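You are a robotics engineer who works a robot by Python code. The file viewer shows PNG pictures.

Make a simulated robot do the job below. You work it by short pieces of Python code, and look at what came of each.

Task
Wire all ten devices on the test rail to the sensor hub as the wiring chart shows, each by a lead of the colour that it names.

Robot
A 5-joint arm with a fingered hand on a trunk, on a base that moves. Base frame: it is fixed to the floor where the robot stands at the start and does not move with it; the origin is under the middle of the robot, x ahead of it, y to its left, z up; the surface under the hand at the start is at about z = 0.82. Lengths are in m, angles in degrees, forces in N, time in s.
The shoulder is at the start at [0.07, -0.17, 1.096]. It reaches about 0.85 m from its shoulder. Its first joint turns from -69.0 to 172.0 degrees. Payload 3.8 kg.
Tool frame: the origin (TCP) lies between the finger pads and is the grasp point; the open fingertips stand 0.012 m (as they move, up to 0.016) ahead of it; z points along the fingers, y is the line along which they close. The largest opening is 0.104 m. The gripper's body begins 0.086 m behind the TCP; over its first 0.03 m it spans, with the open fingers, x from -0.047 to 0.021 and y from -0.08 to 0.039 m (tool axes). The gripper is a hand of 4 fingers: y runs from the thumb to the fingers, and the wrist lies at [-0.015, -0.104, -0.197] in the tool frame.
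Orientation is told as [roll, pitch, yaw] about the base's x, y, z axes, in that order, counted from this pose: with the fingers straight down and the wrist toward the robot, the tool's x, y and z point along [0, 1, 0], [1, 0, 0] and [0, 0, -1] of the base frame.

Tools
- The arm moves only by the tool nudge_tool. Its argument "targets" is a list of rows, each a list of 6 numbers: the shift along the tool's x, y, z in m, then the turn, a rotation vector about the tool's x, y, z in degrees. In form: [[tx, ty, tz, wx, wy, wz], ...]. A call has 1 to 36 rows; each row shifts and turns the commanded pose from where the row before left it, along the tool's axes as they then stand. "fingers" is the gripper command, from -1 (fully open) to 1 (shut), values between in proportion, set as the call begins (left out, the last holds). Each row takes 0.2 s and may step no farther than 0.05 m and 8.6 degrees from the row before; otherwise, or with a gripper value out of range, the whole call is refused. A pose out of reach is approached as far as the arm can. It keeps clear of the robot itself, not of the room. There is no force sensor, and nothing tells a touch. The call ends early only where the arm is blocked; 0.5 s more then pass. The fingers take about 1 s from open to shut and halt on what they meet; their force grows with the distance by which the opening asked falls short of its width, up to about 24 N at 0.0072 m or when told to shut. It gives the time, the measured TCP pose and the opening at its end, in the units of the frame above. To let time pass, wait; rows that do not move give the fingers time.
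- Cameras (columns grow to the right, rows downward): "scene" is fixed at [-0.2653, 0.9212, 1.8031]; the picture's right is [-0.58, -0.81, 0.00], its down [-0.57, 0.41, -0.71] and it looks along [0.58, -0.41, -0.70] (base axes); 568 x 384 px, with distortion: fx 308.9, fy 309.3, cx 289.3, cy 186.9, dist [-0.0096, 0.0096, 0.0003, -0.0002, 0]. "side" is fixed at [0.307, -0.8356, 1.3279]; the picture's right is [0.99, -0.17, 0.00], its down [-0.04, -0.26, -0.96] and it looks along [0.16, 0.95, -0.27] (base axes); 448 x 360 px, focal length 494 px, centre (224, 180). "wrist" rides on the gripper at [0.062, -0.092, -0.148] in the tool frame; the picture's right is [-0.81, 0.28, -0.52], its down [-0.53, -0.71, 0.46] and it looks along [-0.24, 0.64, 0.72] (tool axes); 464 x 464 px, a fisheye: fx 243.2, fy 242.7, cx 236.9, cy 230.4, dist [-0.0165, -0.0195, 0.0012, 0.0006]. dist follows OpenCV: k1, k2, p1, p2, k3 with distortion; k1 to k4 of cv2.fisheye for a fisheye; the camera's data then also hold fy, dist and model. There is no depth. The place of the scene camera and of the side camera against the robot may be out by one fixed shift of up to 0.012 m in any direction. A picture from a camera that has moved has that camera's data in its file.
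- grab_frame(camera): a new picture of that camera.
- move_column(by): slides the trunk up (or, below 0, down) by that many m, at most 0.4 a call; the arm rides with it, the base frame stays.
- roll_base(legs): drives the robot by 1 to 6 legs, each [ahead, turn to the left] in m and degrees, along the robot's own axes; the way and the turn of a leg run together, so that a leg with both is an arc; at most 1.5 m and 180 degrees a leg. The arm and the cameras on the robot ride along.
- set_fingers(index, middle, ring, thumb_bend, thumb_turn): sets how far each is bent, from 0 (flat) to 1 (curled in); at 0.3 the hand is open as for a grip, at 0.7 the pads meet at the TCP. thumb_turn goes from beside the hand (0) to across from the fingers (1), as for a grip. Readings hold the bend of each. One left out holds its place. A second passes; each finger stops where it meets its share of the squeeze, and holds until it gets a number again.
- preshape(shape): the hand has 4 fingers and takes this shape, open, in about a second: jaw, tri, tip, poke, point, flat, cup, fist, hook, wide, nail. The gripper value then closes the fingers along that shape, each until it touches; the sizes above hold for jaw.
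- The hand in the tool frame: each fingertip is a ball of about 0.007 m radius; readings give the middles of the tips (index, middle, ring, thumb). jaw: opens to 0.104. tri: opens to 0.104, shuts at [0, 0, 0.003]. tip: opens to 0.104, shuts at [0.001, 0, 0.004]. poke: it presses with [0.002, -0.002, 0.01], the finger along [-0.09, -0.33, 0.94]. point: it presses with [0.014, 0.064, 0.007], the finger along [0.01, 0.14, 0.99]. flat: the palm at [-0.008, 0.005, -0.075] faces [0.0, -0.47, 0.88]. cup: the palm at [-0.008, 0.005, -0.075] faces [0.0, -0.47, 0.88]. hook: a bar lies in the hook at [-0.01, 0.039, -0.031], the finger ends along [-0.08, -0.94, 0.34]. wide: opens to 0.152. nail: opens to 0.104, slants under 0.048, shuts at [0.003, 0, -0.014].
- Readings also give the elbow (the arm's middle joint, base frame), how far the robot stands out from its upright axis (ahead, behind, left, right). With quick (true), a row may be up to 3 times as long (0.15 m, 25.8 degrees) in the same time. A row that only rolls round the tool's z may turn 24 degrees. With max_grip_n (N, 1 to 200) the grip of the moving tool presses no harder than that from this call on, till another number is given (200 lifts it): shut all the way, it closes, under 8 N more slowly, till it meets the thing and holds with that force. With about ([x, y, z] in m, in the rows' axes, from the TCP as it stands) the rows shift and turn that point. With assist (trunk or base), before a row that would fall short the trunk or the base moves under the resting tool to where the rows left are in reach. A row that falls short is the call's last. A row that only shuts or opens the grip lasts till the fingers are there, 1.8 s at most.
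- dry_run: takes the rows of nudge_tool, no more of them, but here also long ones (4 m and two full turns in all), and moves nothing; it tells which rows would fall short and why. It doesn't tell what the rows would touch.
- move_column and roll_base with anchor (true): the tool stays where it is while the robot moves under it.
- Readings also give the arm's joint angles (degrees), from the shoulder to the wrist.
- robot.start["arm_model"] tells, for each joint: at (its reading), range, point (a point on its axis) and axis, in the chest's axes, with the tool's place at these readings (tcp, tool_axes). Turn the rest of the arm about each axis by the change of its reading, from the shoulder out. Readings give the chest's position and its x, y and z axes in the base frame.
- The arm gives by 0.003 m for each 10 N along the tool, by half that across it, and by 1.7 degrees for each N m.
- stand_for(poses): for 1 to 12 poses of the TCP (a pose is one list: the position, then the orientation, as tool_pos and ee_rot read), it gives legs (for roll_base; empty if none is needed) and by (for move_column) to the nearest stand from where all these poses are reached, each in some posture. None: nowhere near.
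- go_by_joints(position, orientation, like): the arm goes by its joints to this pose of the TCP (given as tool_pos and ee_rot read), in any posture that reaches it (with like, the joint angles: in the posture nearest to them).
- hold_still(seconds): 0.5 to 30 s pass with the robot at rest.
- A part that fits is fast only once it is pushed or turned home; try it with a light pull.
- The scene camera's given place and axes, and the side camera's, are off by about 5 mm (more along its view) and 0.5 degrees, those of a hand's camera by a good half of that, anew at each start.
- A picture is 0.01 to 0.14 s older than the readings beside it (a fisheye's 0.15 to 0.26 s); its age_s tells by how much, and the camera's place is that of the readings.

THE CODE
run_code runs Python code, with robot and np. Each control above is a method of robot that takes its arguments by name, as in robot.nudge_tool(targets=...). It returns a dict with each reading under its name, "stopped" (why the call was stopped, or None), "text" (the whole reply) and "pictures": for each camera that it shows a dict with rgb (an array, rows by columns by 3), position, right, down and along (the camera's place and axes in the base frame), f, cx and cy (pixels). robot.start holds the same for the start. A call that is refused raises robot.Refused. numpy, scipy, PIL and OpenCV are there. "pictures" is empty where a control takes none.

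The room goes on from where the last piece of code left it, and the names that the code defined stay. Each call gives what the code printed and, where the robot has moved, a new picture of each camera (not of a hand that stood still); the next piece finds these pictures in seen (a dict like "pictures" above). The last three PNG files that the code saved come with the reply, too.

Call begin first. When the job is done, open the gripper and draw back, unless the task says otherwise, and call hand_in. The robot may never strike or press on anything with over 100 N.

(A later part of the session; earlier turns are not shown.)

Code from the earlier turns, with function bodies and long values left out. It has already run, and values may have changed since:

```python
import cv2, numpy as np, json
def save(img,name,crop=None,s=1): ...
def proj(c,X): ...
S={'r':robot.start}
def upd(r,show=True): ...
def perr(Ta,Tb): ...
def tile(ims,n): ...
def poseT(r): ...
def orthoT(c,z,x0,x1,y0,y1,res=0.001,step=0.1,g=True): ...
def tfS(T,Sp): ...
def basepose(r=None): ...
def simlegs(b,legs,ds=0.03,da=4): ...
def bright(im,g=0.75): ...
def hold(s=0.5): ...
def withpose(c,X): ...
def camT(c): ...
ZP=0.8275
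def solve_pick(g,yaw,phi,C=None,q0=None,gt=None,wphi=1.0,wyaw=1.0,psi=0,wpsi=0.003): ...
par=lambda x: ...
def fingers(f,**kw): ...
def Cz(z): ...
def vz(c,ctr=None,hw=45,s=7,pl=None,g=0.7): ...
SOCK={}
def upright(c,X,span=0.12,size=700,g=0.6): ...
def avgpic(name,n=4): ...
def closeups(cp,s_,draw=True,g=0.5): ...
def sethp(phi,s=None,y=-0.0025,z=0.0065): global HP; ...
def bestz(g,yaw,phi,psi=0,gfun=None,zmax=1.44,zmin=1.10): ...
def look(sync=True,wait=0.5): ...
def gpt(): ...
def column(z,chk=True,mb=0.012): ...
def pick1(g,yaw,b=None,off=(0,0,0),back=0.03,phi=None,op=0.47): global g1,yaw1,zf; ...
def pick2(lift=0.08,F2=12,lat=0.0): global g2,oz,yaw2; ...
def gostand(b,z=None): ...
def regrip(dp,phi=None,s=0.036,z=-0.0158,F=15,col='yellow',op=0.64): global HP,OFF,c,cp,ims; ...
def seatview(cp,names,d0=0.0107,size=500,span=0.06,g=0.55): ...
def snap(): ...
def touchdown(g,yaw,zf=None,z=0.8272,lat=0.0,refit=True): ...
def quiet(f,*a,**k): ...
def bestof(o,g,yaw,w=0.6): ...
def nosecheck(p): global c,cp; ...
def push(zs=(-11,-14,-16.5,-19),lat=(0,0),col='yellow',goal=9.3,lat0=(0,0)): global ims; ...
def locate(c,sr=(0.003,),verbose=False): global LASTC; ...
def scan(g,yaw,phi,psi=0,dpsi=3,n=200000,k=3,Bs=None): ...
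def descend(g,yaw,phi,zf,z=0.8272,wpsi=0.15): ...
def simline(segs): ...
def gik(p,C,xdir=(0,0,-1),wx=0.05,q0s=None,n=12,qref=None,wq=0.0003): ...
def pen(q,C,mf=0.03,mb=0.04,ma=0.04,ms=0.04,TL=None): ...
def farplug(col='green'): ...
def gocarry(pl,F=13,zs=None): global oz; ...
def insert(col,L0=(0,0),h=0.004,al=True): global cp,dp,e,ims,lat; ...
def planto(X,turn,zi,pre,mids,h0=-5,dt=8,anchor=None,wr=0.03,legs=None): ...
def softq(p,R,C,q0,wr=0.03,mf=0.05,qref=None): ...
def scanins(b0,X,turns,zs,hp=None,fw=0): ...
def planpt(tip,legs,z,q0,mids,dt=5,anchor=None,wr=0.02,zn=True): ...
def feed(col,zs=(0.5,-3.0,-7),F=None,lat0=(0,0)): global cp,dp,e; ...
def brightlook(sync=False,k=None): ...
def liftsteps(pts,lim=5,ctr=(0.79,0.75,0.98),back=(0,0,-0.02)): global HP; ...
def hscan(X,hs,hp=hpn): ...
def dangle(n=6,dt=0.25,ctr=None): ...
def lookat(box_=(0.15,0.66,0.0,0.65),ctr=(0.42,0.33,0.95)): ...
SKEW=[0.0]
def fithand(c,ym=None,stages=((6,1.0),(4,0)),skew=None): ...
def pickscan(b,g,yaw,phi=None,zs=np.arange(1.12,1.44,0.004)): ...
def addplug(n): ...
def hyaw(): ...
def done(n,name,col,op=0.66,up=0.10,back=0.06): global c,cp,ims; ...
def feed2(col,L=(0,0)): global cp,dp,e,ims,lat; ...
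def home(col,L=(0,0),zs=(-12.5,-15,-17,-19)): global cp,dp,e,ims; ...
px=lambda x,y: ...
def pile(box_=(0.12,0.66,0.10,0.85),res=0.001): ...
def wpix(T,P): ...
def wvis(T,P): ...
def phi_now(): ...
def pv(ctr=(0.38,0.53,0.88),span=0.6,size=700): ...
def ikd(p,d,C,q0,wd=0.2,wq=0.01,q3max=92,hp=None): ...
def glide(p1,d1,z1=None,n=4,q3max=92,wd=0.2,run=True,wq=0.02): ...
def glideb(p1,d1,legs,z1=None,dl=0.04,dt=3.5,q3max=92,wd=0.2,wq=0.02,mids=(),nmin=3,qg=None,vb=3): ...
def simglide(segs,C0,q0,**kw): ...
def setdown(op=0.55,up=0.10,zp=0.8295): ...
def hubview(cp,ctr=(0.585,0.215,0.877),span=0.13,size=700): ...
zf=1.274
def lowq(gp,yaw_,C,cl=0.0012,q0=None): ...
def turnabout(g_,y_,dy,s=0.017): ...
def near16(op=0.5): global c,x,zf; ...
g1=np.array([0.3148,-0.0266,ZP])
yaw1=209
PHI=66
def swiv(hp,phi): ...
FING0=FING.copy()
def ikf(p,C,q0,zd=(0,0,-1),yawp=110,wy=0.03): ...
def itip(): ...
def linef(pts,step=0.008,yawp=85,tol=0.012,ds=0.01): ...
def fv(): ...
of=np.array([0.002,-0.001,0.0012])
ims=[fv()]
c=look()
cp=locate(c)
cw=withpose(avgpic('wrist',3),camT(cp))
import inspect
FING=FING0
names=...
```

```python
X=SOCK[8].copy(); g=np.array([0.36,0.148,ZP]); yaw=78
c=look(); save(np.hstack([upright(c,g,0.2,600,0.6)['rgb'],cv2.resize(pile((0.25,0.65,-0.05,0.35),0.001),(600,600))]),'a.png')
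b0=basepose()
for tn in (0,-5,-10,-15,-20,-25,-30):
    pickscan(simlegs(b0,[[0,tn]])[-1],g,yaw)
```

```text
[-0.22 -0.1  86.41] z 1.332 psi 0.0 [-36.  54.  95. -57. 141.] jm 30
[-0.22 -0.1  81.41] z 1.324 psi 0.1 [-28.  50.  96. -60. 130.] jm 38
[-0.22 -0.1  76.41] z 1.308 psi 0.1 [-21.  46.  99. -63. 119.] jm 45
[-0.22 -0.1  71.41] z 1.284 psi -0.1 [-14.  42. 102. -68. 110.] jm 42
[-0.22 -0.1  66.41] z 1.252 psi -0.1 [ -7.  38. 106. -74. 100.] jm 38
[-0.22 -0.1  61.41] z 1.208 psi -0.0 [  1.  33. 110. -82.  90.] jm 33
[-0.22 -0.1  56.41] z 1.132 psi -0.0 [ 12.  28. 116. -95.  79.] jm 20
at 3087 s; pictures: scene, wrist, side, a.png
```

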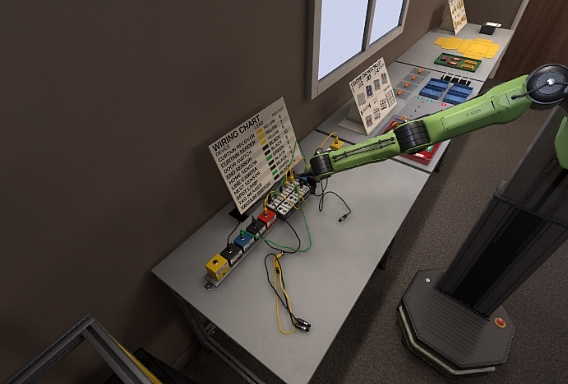

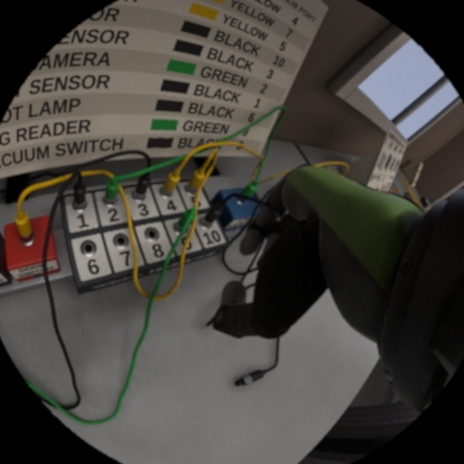

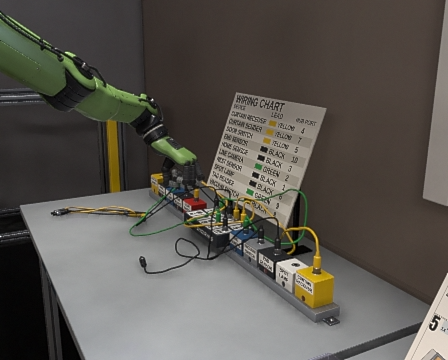

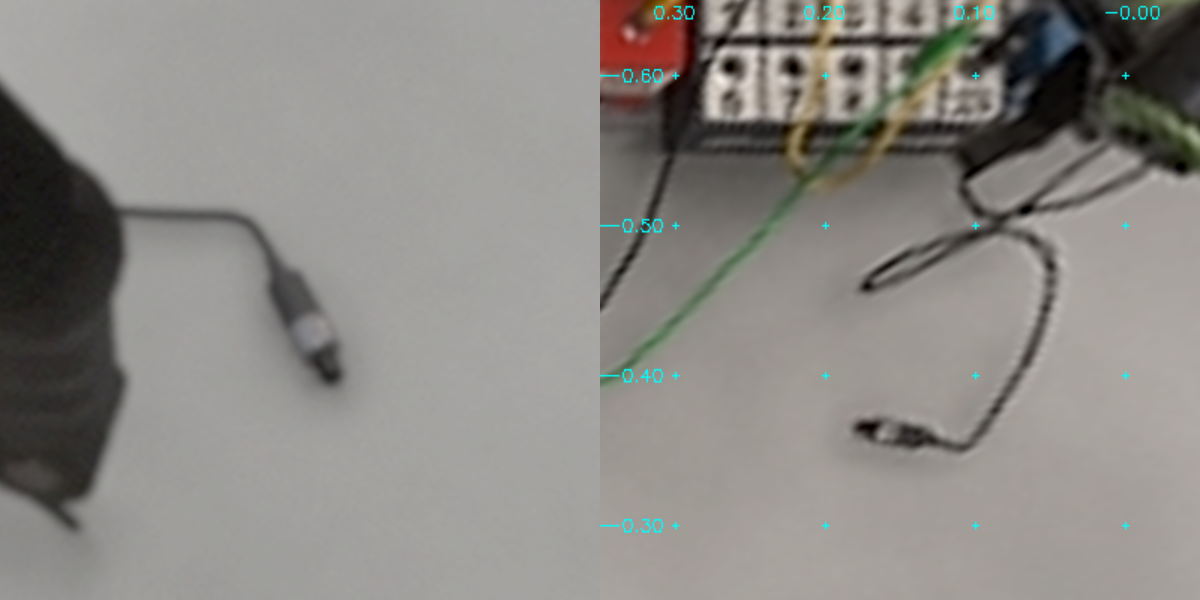

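```python
column(1.48,False)
pick1(g,yaw,None,op=0.47,back=0.03)
```

```text
open 0.0267 tips [[0.0037, 0.0209, -0.0129], [-0.0098, -0.0032, -0.0471]] [0.0015, -0.0219, -0.0151]
z 1.332 psi 0.0 [-35.  54.  95. -57. 141.]
plug [ 0.3606  0.1451 77.8544] rms 8.4
shift [ 0.6 -2.9  0. ] -0.1 hover q [-43.  58.  98. -55. 149.] pick q [-36.  55.  95. -57. 141.] [ 0.1  0.  -0. ] {'f': -0.0, 'b': 0.043, 'a': 0.119, 's': 0.231}
at 3095 s; pictures: scene, wrist, side, p.png
```

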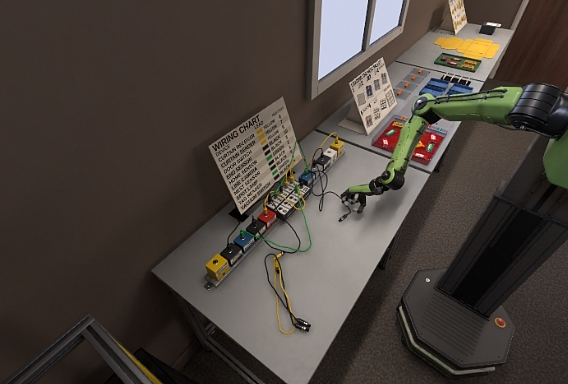

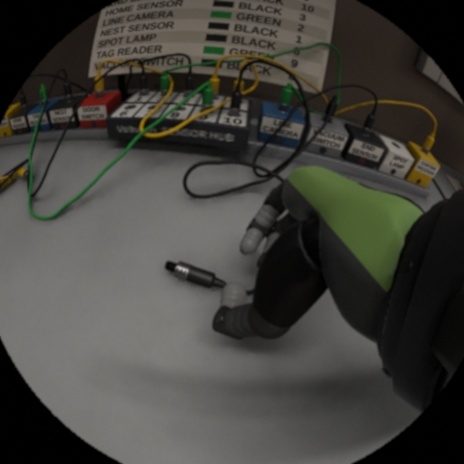

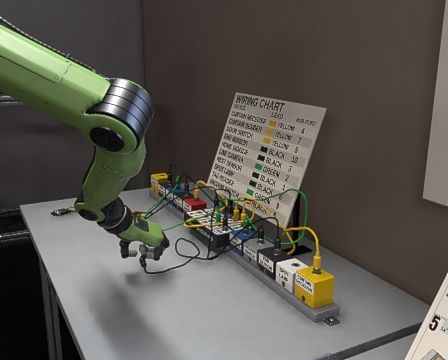

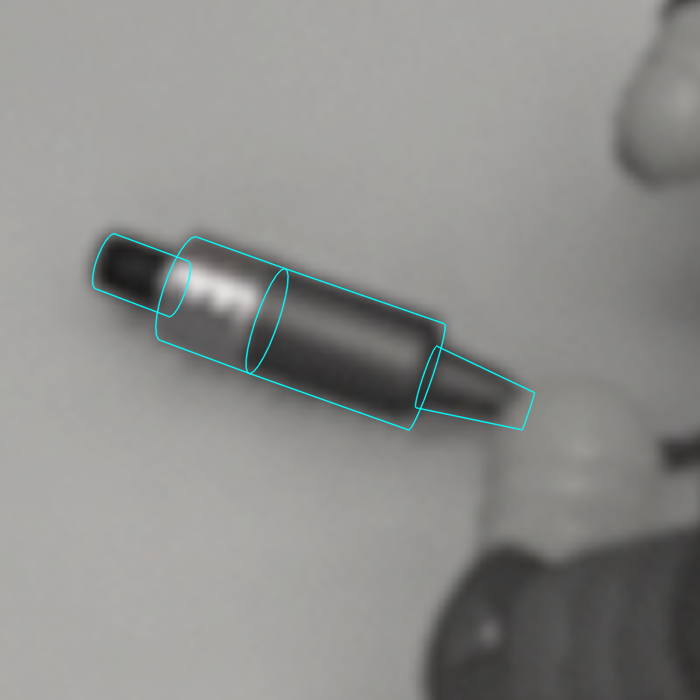

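```python
c=look(); im0=upright(c,np.array([0.53,0.07,0.87]),0.34,800,0.55)['rgb']; im1=upright(avgpic('side',4),np.array([0.50,0.07,0.87]),0.34,800,0.7)['rgb']; save(np.hstack([im0,im1]),'b.png')
pick2(0.06)
```

```text
z 1.332 psi 0.0 [-36.  55.  95. -57. 141.]
refit [ 0.7 -0.8] 1.6 rms 8.6
e [ 0.1  0.  -0. ]
stopped None tips [0.828  0.8293] lag [-1.7 -0.8  3.7]
open 0.0203 tips [[0.0029, 0.0136, -0.0139], [-0.0087, -0.0039, -0.0479]] [0.0035, -0.0217, -0.0164]
hand fit tip [ 0.0291 -0.0043  0.0207] phi 52.1 skew 0.0 pinch at s=0.0357 y=-0.0043 z=-0.0012 rms 11.7 tips z -0.0126 -0.0151 sep 0.0248
opening 0.0076
hand fit tip [ 0.0457 -0.0043 -0.0015] phi 119.4 skew 0.0 pinch at s=0.0513 y=-0.0043 z=0.0237 rms 8.7 tips z -0.0126 -0.0151 sep 0.0248
0.0075
at 3105 s; pictures: scene, wrist, side, b.png, a.png
```

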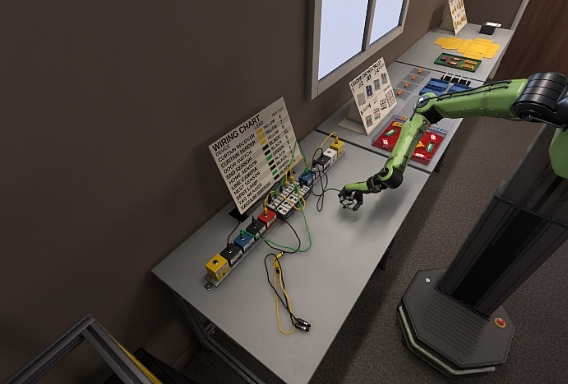

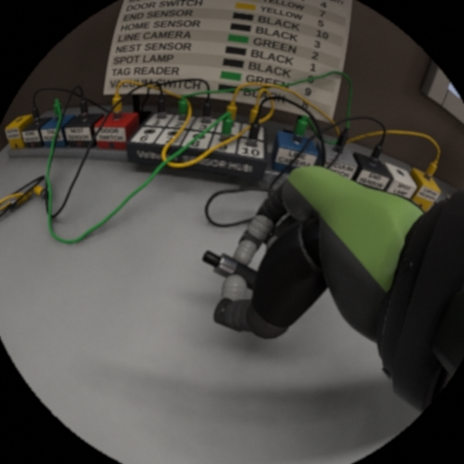

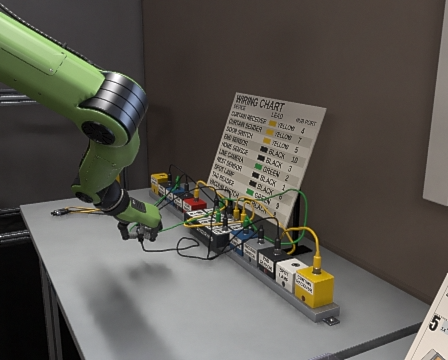

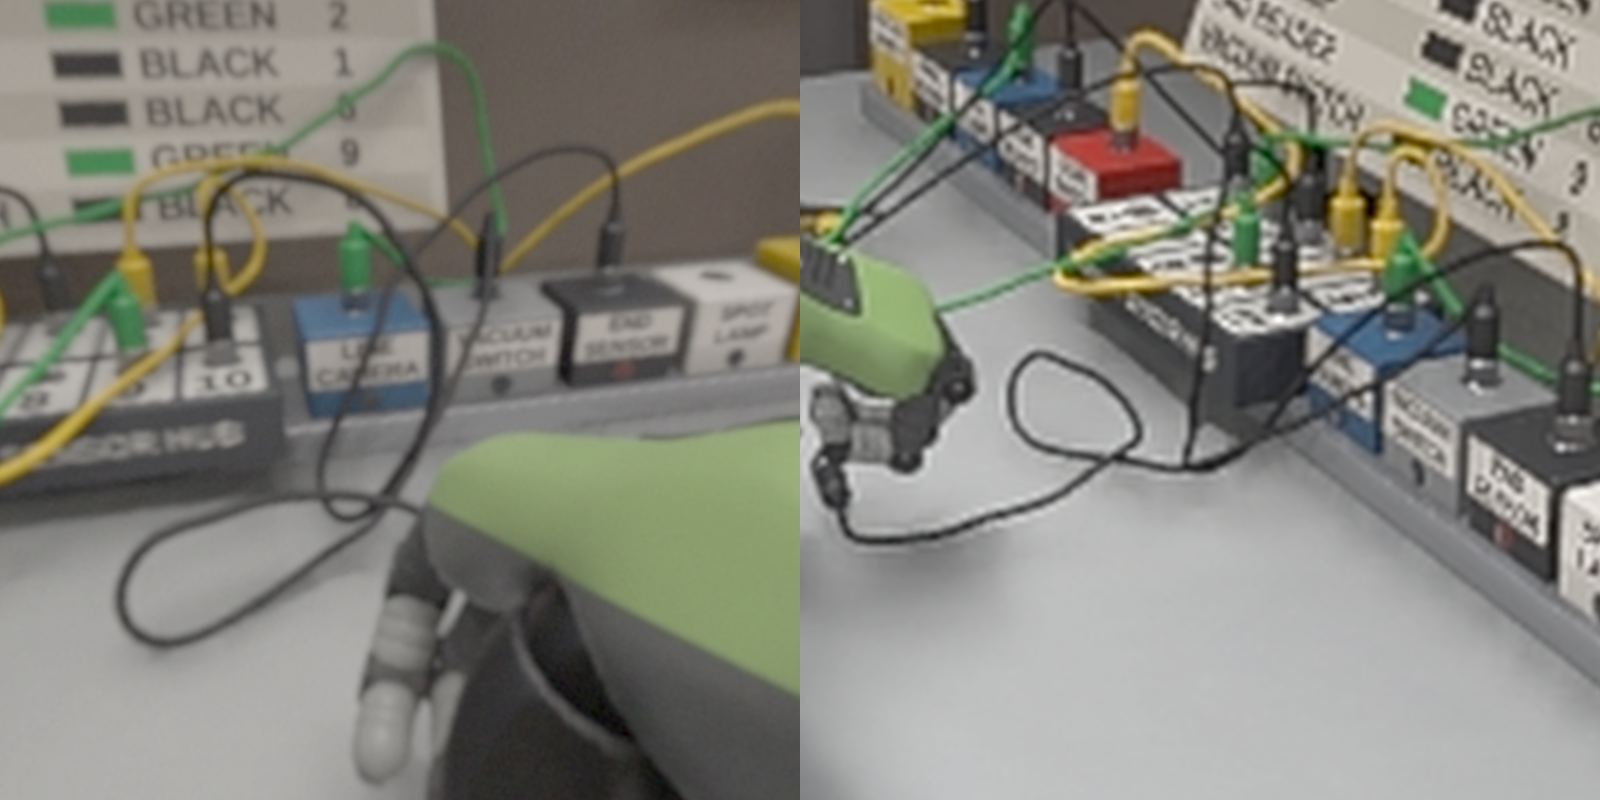

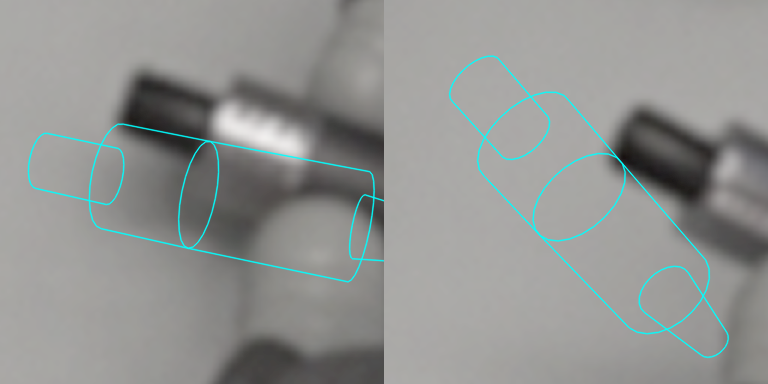

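```python
sethp(66,0.035,-0.001,-0.014); c=look(); HP,im=fithand(c); cp=locate(c); s_=avgpic('side',6); vs,ims_=closeups(cp,s_); save(tile(ims_,2),'a.png'); print(S['r']['fingertips'])
```

```text
hand fit tip [ 0.038  -0.0043 -0.0028] phi 73.5 skew 0.0 pinch at s=0.0386 y=-0.0043 z=-0.0138 rms 10.8 tips z -0.0126 -0.0151 sep 0.0248
[[0.0049, 0.0081, -0.0126], [-0.0087, -0.0034, -0.057], [-0.0251, -0.0052, -0.0629], [0.0033, -0.0167, -0.0151]]
at 3105 s; pictures: scene, wrist, side, a.png
```

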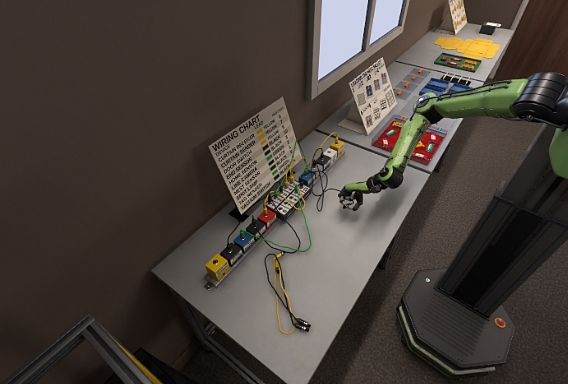

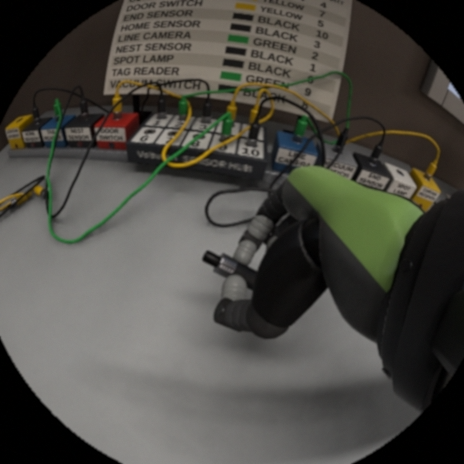

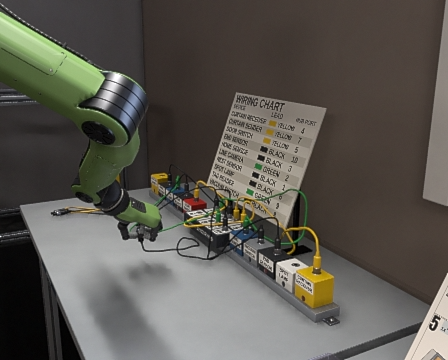

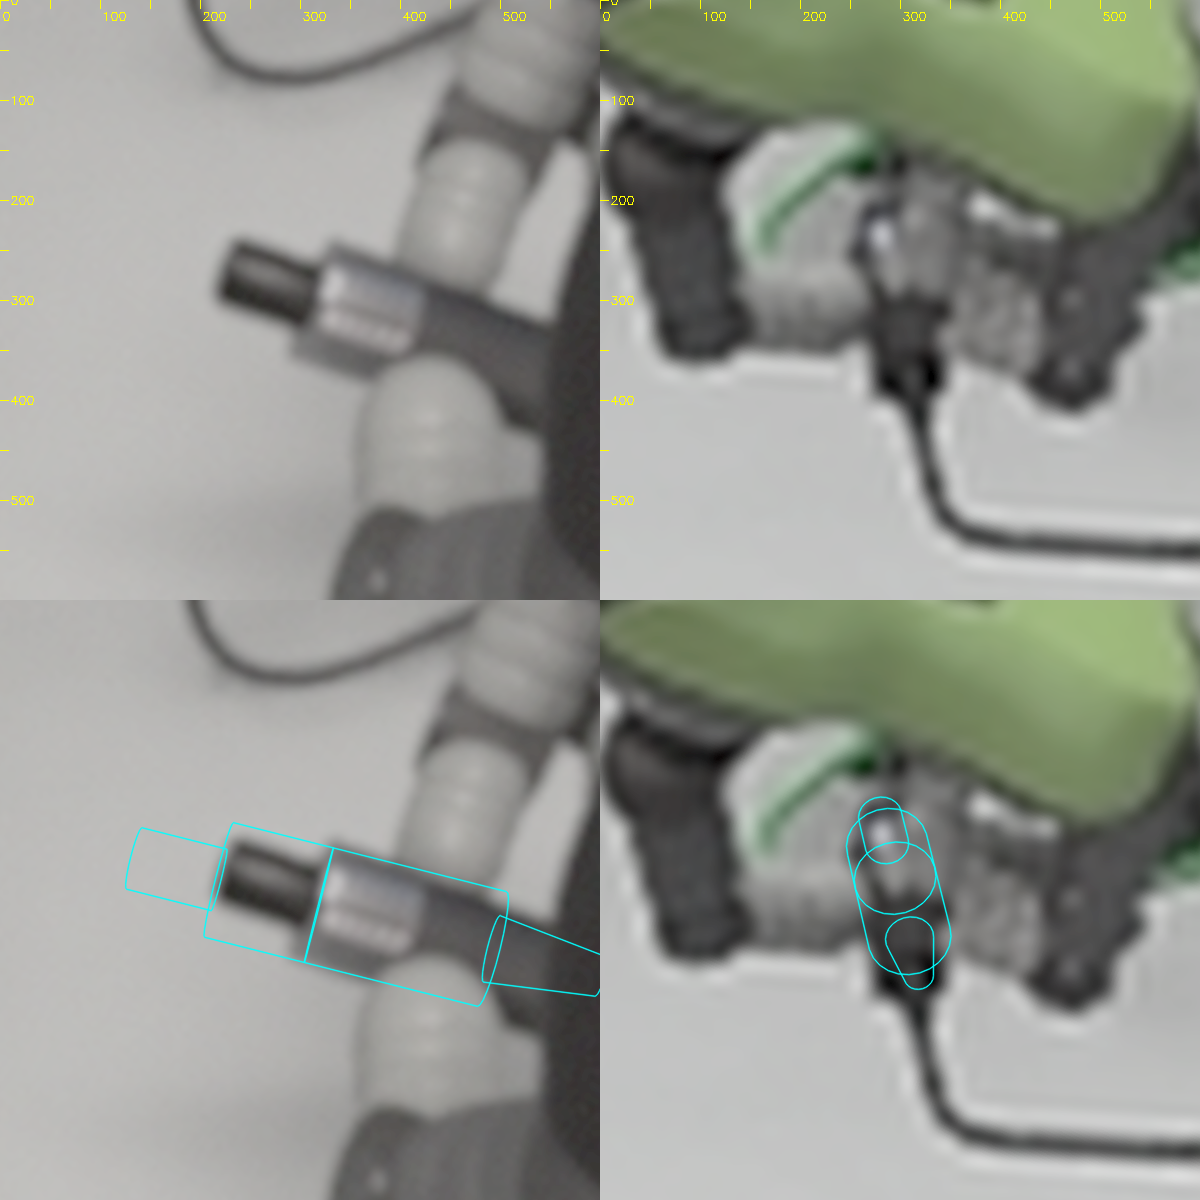

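```python
sethp(72,0.028,-0.004,-0.014); HP,im=fithand(c); vs,ims_=closeups(cp,s_); save(tile(ims_,2),'a.png')
scanins(basepose(),X,(-3,0,3,6),np.arange(1.03,1.10,0.01))
```

```text
hand fit tip [ 0.0284 -0.0043 -0.0084] phi 83.3 skew 0.0 pinch at s=0.0276 y=-0.0043 z=-0.0116 rms 4.5 tips z -0.0126 -0.0151 sep 0.0248
0 1.03 h -30 dh nan [-17.  88.  84. -72.  20.] f 0.0086 hub b 0.003 a 0.060
3 1.04 h -37 dh nan [-15.  85.  79. -77.  19.] f 0.0093 hub b 0.004 a 0.060
6 1.05 h -42 dh -4.2 [-14.  83.  74. -80.  19.] f 0.0088 hub b 0.004 a 0.060
6 1.07 h -40 dh nan [-19.  83.  75. -78.  23.] f 0.0096 hub b 0.004 a 0.061
6 1.09 h -36 dh -5.9 [-25.  85.  75. -75.  29.] f 0.0091 hub b 0.004 a 0.060
at 3105 s; pictures: a.png
```

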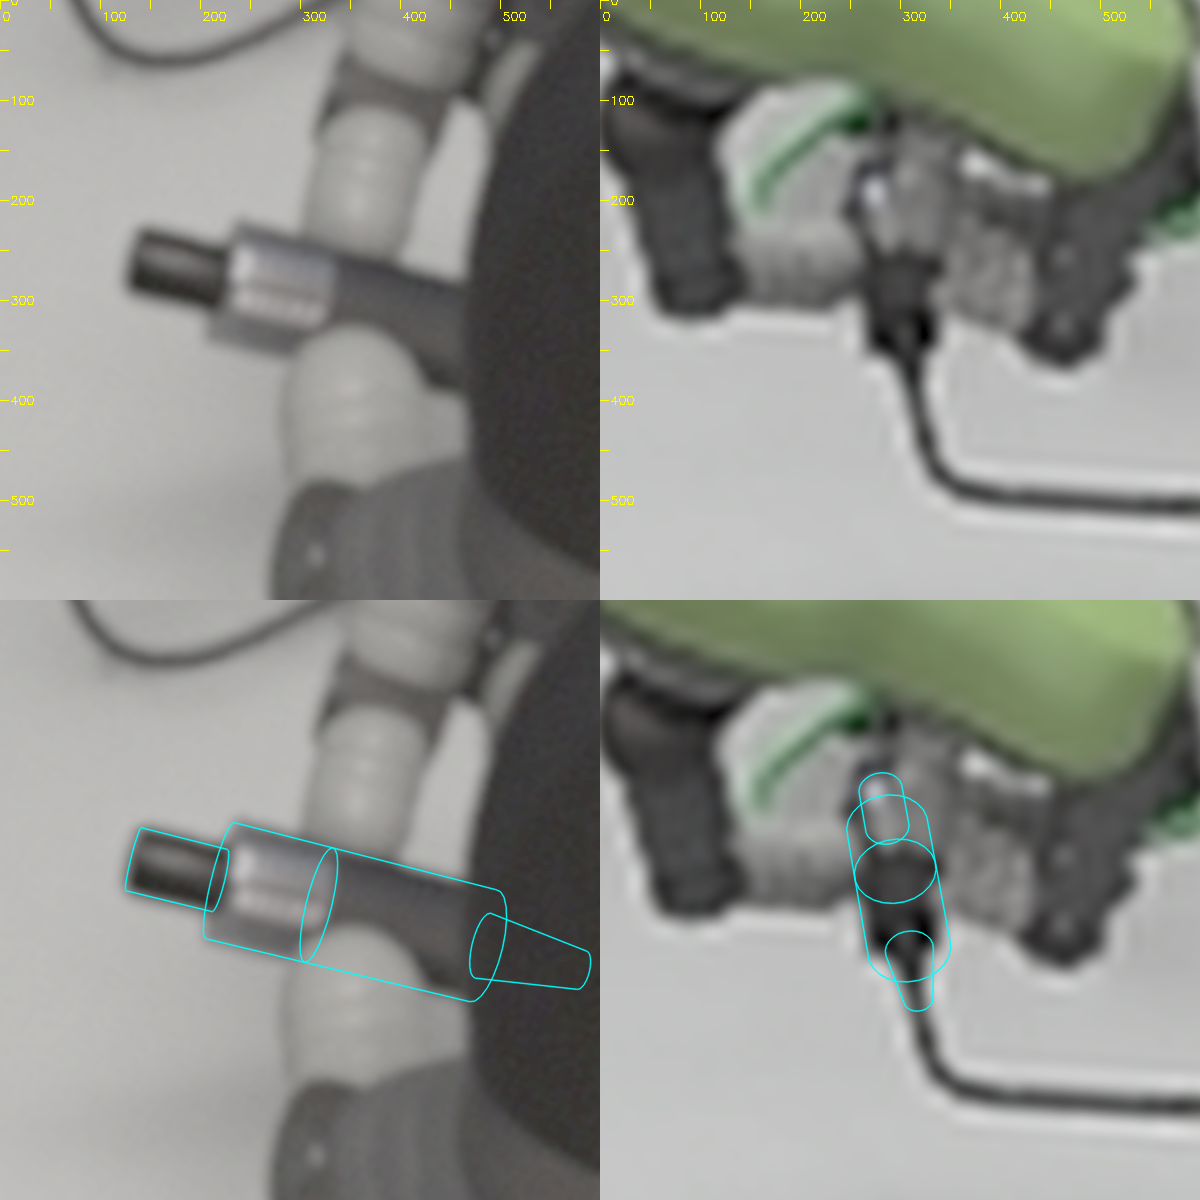

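```python
print(gpt(), S['C'][2,3])
setdown(op=0.5,up=0.045)
c=look(); print(S['C'][2,3]); save(upright(c,g,0.14,700,0.6)['rgb'],'a.png')
```

```text
[0.3609 0.1447 0.9003] 1.4042750000000002
dz -0.071 (np.float64(0.0017590250683624025), 'table') (np.float64(0.045481031830807164), 'table')
tips [0.8297 0.8308] lag [0.6 0.4 1.2]
open 0.026 tips [[0.0026, 0.02, -0.0133], [-0.0086, -0.0043, -0.0483]] [0.0016, -0.0208, -0.0147]
1.3804749407159589
at 3112 s; pictures: scene, wrist, side, a.png
```

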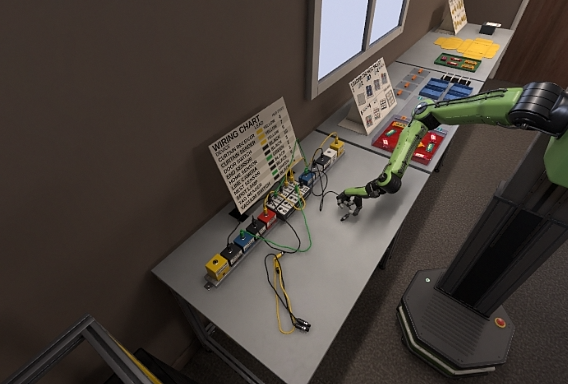

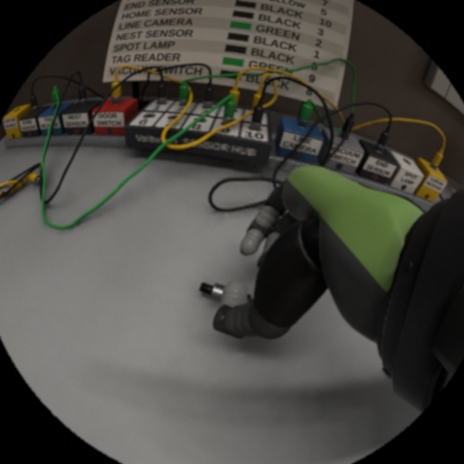

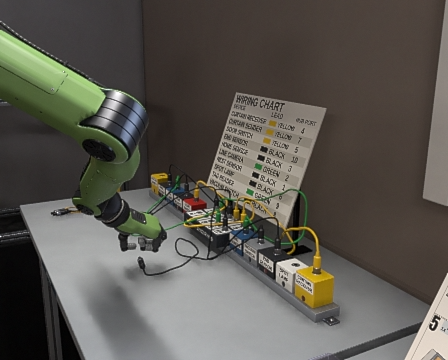

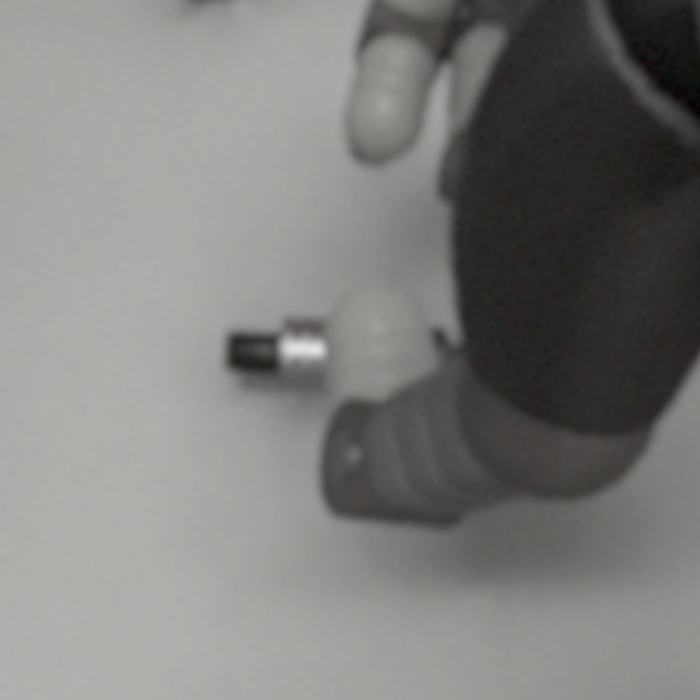

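```python
g=np.array([0.357,0.139,ZP]); yaw=88
pick1(g,yaw,None,op=0.45,back=0.04)
c=look(); save(np.hstack([upright(c,g,0.16,600,0.6)['rgb'],upright(avgpic('side',4),g,0.16,600,0.7)['rgb']]),'a.png')
```

```text
open 0.0278 tips [[0.0027, 0.021, -0.0129], [-0.0085, -0.0041, -0.0467]] [0.0015, -0.0221, -0.0147]
z 1.308 psi 2.2 [-49.  68. 100. -47. 152.]
plug [ 0.3557  0.1387 78.4153] rms 8.0
shift [-1.3 -0.3  0. ] -9.6 hover q [-63.  79. 102. -44. 169.] pick q [-42.  60. 101. -61. 148.] [-1.5 -0.   0. ] {'f': 0.0, 'b': 0.044, 'a': 0.116, 's': 0.247}
at 3116 s; pictures: scene, wrist, side, p.png, a.png
```

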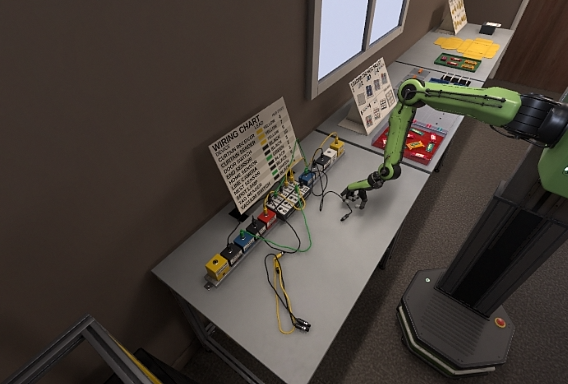

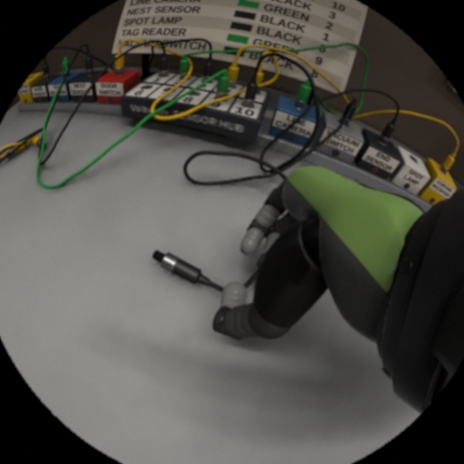

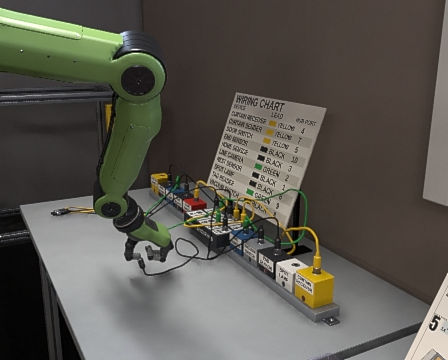

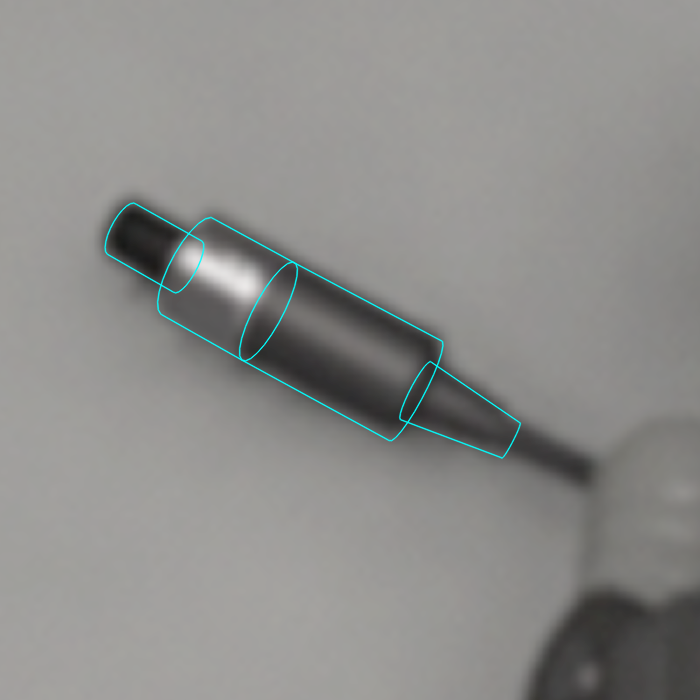

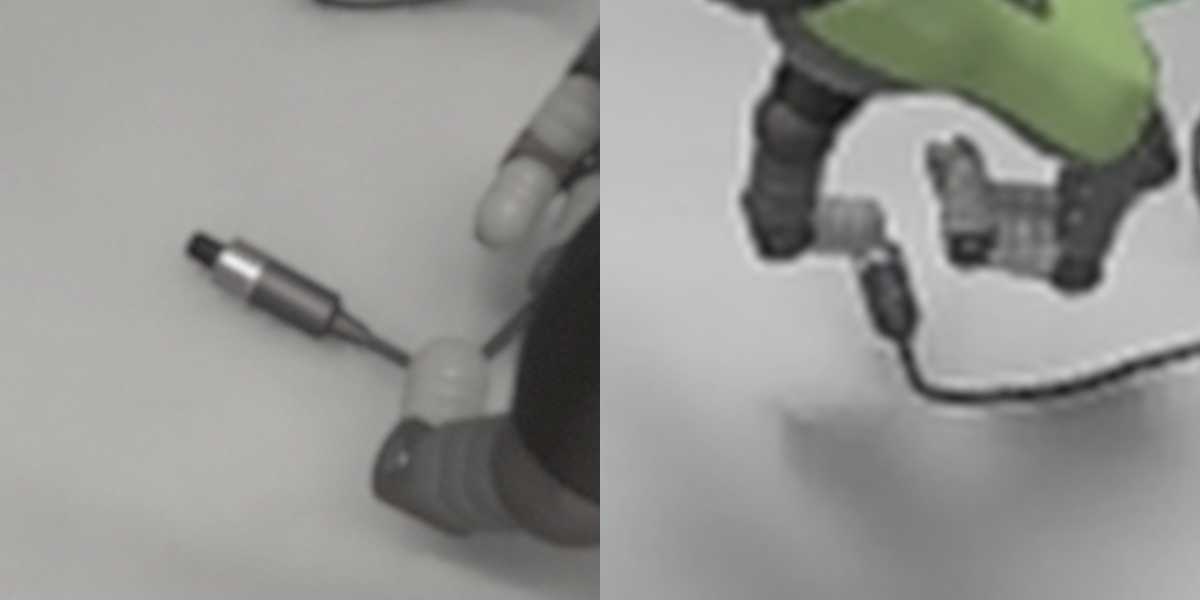

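```python
print(np.round(FING,4))
for ph in (66,70,74):
    zf_,q0=bestz(g1,yaw1,ph,0); q,T,e,cs=solve_pick(np.array([g1[0],g1[1],0.8272]),yaw1,ph,C=Cz(zf_),q0=q0,wpsi=0.15); f_=tfS(T,FING); lo=f_[:,2]-f_[:,3]-0.82
    k=np.argsort(lo)[:7]; print(ph,[(int(i),round(f_[i,0],3),round(f_[i,1],3),round(lo[i]*1000,1)) for i in k])
s_=avgpic('side',4); sc=avgpic('scene',3)
save(np.hstack([cv2.resize(bright(orthoT(c,0.823,0.30,0.50,0.02,0.22,0.0004),0.6),(600,600)),cv2.resize(bright(orthoT(s_,0.823,0.30,0.50,0.02,0.22,0.0004),0.8),(600,600))]),'a.png')
```

```text
[[ 0.003  -0.016  -0.0155  0.007 ]
 [ 0.0027 -0.023  -0.0163  0.0073]
 [ 0.0023 -0.03   -0.0172  0.0077]
 [ 0.002  -0.037  -0.018   0.008 ]
 [ 0.0013 -0.0403 -0.0307  0.009 ]
 [ 0.0007 -0.0437 -0.0433  0.01  ]
 [ 0.     -0.047  -0.056   0.011 ]
 [ 0.     -0.0413 -0.069   0.012 ]
 [ 0.     -0.0357 -0.082   0.013 ]
 [ 0.     -0.03   -0.095   0.014 ]
 [ 0.003   0.014  -0.014   0.007 ]
 [ 0.003   0.02   -0.0157  0.0073]
 [ 0.003   0.026  -0.0173  0.0077]
 [ 0.003   0.032  -0.019   0.008 ]
 [ 0.0033  0.0367 -0.026   0.008 ]
 [ 0.0037  0.0413 -0.033   0.008 ]
 [ 0.004   0.046  -0.04    0.008 ]
 [ 0.0043  0.04   -0.054   0.0087]
 [ 0.0047  0.034  -0.068   0.0093]
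 [ 0.005   0.028  -0.082   0.01  ]
 [-0.009  -0.004  -0.05    0.007 ]
 [-0.009  -0.0045 -0.042   0.0075]
 [-0.009  -0.005  -0.034   0.008 ]
 [-0.0095  0.0095 -0.034   0.008 ]
 [-0.01    0.024  -0.034   0.008 ]
 [-0.011   0.026  -0.058   0.009 ]
 [-0.012   0.028  -0.082   0.01  ]
 [-0.025  -0.007  -0.055   0.007 ]
 [-0.0255 -0.0075 -0.0465  0.0075]
 [-0.026  -0.008  -0.038   0.008 ]
 [-0.0265  0.0075 -0.0375  0.008 ]
 [-0.027   0.023  -0.037   0.008 ]
 [-0.0285  0.025  -0.06    0.009 ]
 [-0.03    0.027  -0.083   0.01  ]]
z 1.324 psi 0.1 [-39.  57.  98. -58. 145.]
66 [(10, np.float64(0.37), np.float64(0.136), np.float64(-0.5)), (11, np.float64(0.376), np.float64(0.134), np.float64(0.6)), (0, np.float64(0.34), np.float64(0.142), np.float64(0.9)), (1, np.float64(0.333), np.float64(0.142), np.float64(1.2)), (2, np.float64(0.326), np.float64(0.143), np.float64(1.5)), (3, np.float64(0.32), np.float64(0.144), np.float64(1.8)), (12, np.float64(0.381), np.float64(0.132), np.float64(1.8))]
z 1.356 psi -0.2 [-32.  50.  92. -58. 133.]
70 [(10, np.float64(0.37), np.float64(0.136), np.float64(-0.5)), (11, np.float64(0.376), np.float64(0.134), np.float64(0.7)), (0, np.float64(0.34), np.float64(0.142), np.float64(0.8)), (1, np.float64(0.333), np.float64(0.142), np.float64(1.1)), (2, np.float64(0.327), np.float64(0.143), np.float64(1.4)), (3, np.float64(0.32), np.float64(0.144), np.float64(1.8)), (12, np.float64(0.381), np.float64(0.133), np.float64(2.0))]
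z 1.384 psi -0.1 [-27.  45.  85. -58. 125.]
74 [(10, np.float64(0.37), np.float64(0.136), np.float64(-0.5)), (11, np.float64(0.376), np.float64(0.134), np.float64(0.7)), (0, np.float64(0.34), np.float64(0.142), np.float64(0.8)), (1, np.float64(0.334), np.float64(0.142), np.float64(1.2)), (2, np.float64(0.327), np.float64(0.143), np.float64(1.6)), (3, np.float64(0.32), np.float64(0.144), np.float64(1.9)), (12, np.float64(0.382), np.float64(0.133), np.float64(2.0))]
at 3116 s; pictures: a.png
```

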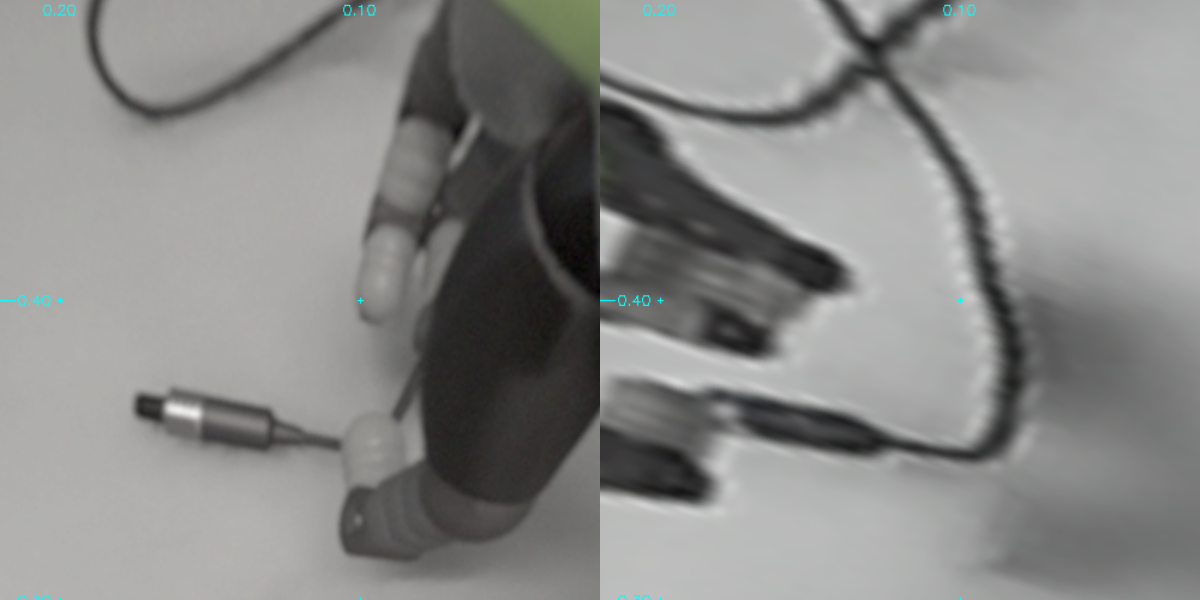

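```python
near16(0.47)
descend(g1,yaw1,PHI,zf,z=0.829)
c=look(); imA=vz(c,proj(c,g1),50,6,par([g1[0],g1[1],yaw1]))
fingers(1.0,max_grip_n=5); hold(1.0); print(S['r']['opening'],S['r']['fingertips'])
c=look(); imB=vz(c,proj(c,g1),50,6,par([g1[0],g1[1],yaw1])); save(np.hstack([imA,imB]),'a.png')
```

```text
open 0.028 tips [[0.0027, 0.021, -0.0129], [-0.0085, -0.0041, -0.0467]] [0.0015, -0.0221, -0.0147]
z 1.324 psi 0.1 [-39.  57.  98. -58. 145.]
[ 0.1  0.  -0. ]
[ 0.3572  0.1385 80.1128] 8.319931998879504
e [-0.1 -0.   0. ]
stopped None tips [0.8286 0.8297] lag [0.2 0.1 1. ]
open 0.011 tips [[0.0037, 0.0106, -0.0141], [-0.0087, -0.0036, -0.0499]] [0.0032, -0.0157, -0.0152]
0.0092 [[0.0036, 0.0111, -0.0133], [-0.0091, -0.0037, -0.0575], [-0.0248, -0.0053, -0.0647], [0.003, -0.0136, -0.0153]]
at 3127 s; pictures: scene, wrist, side, p.png, a.png
```

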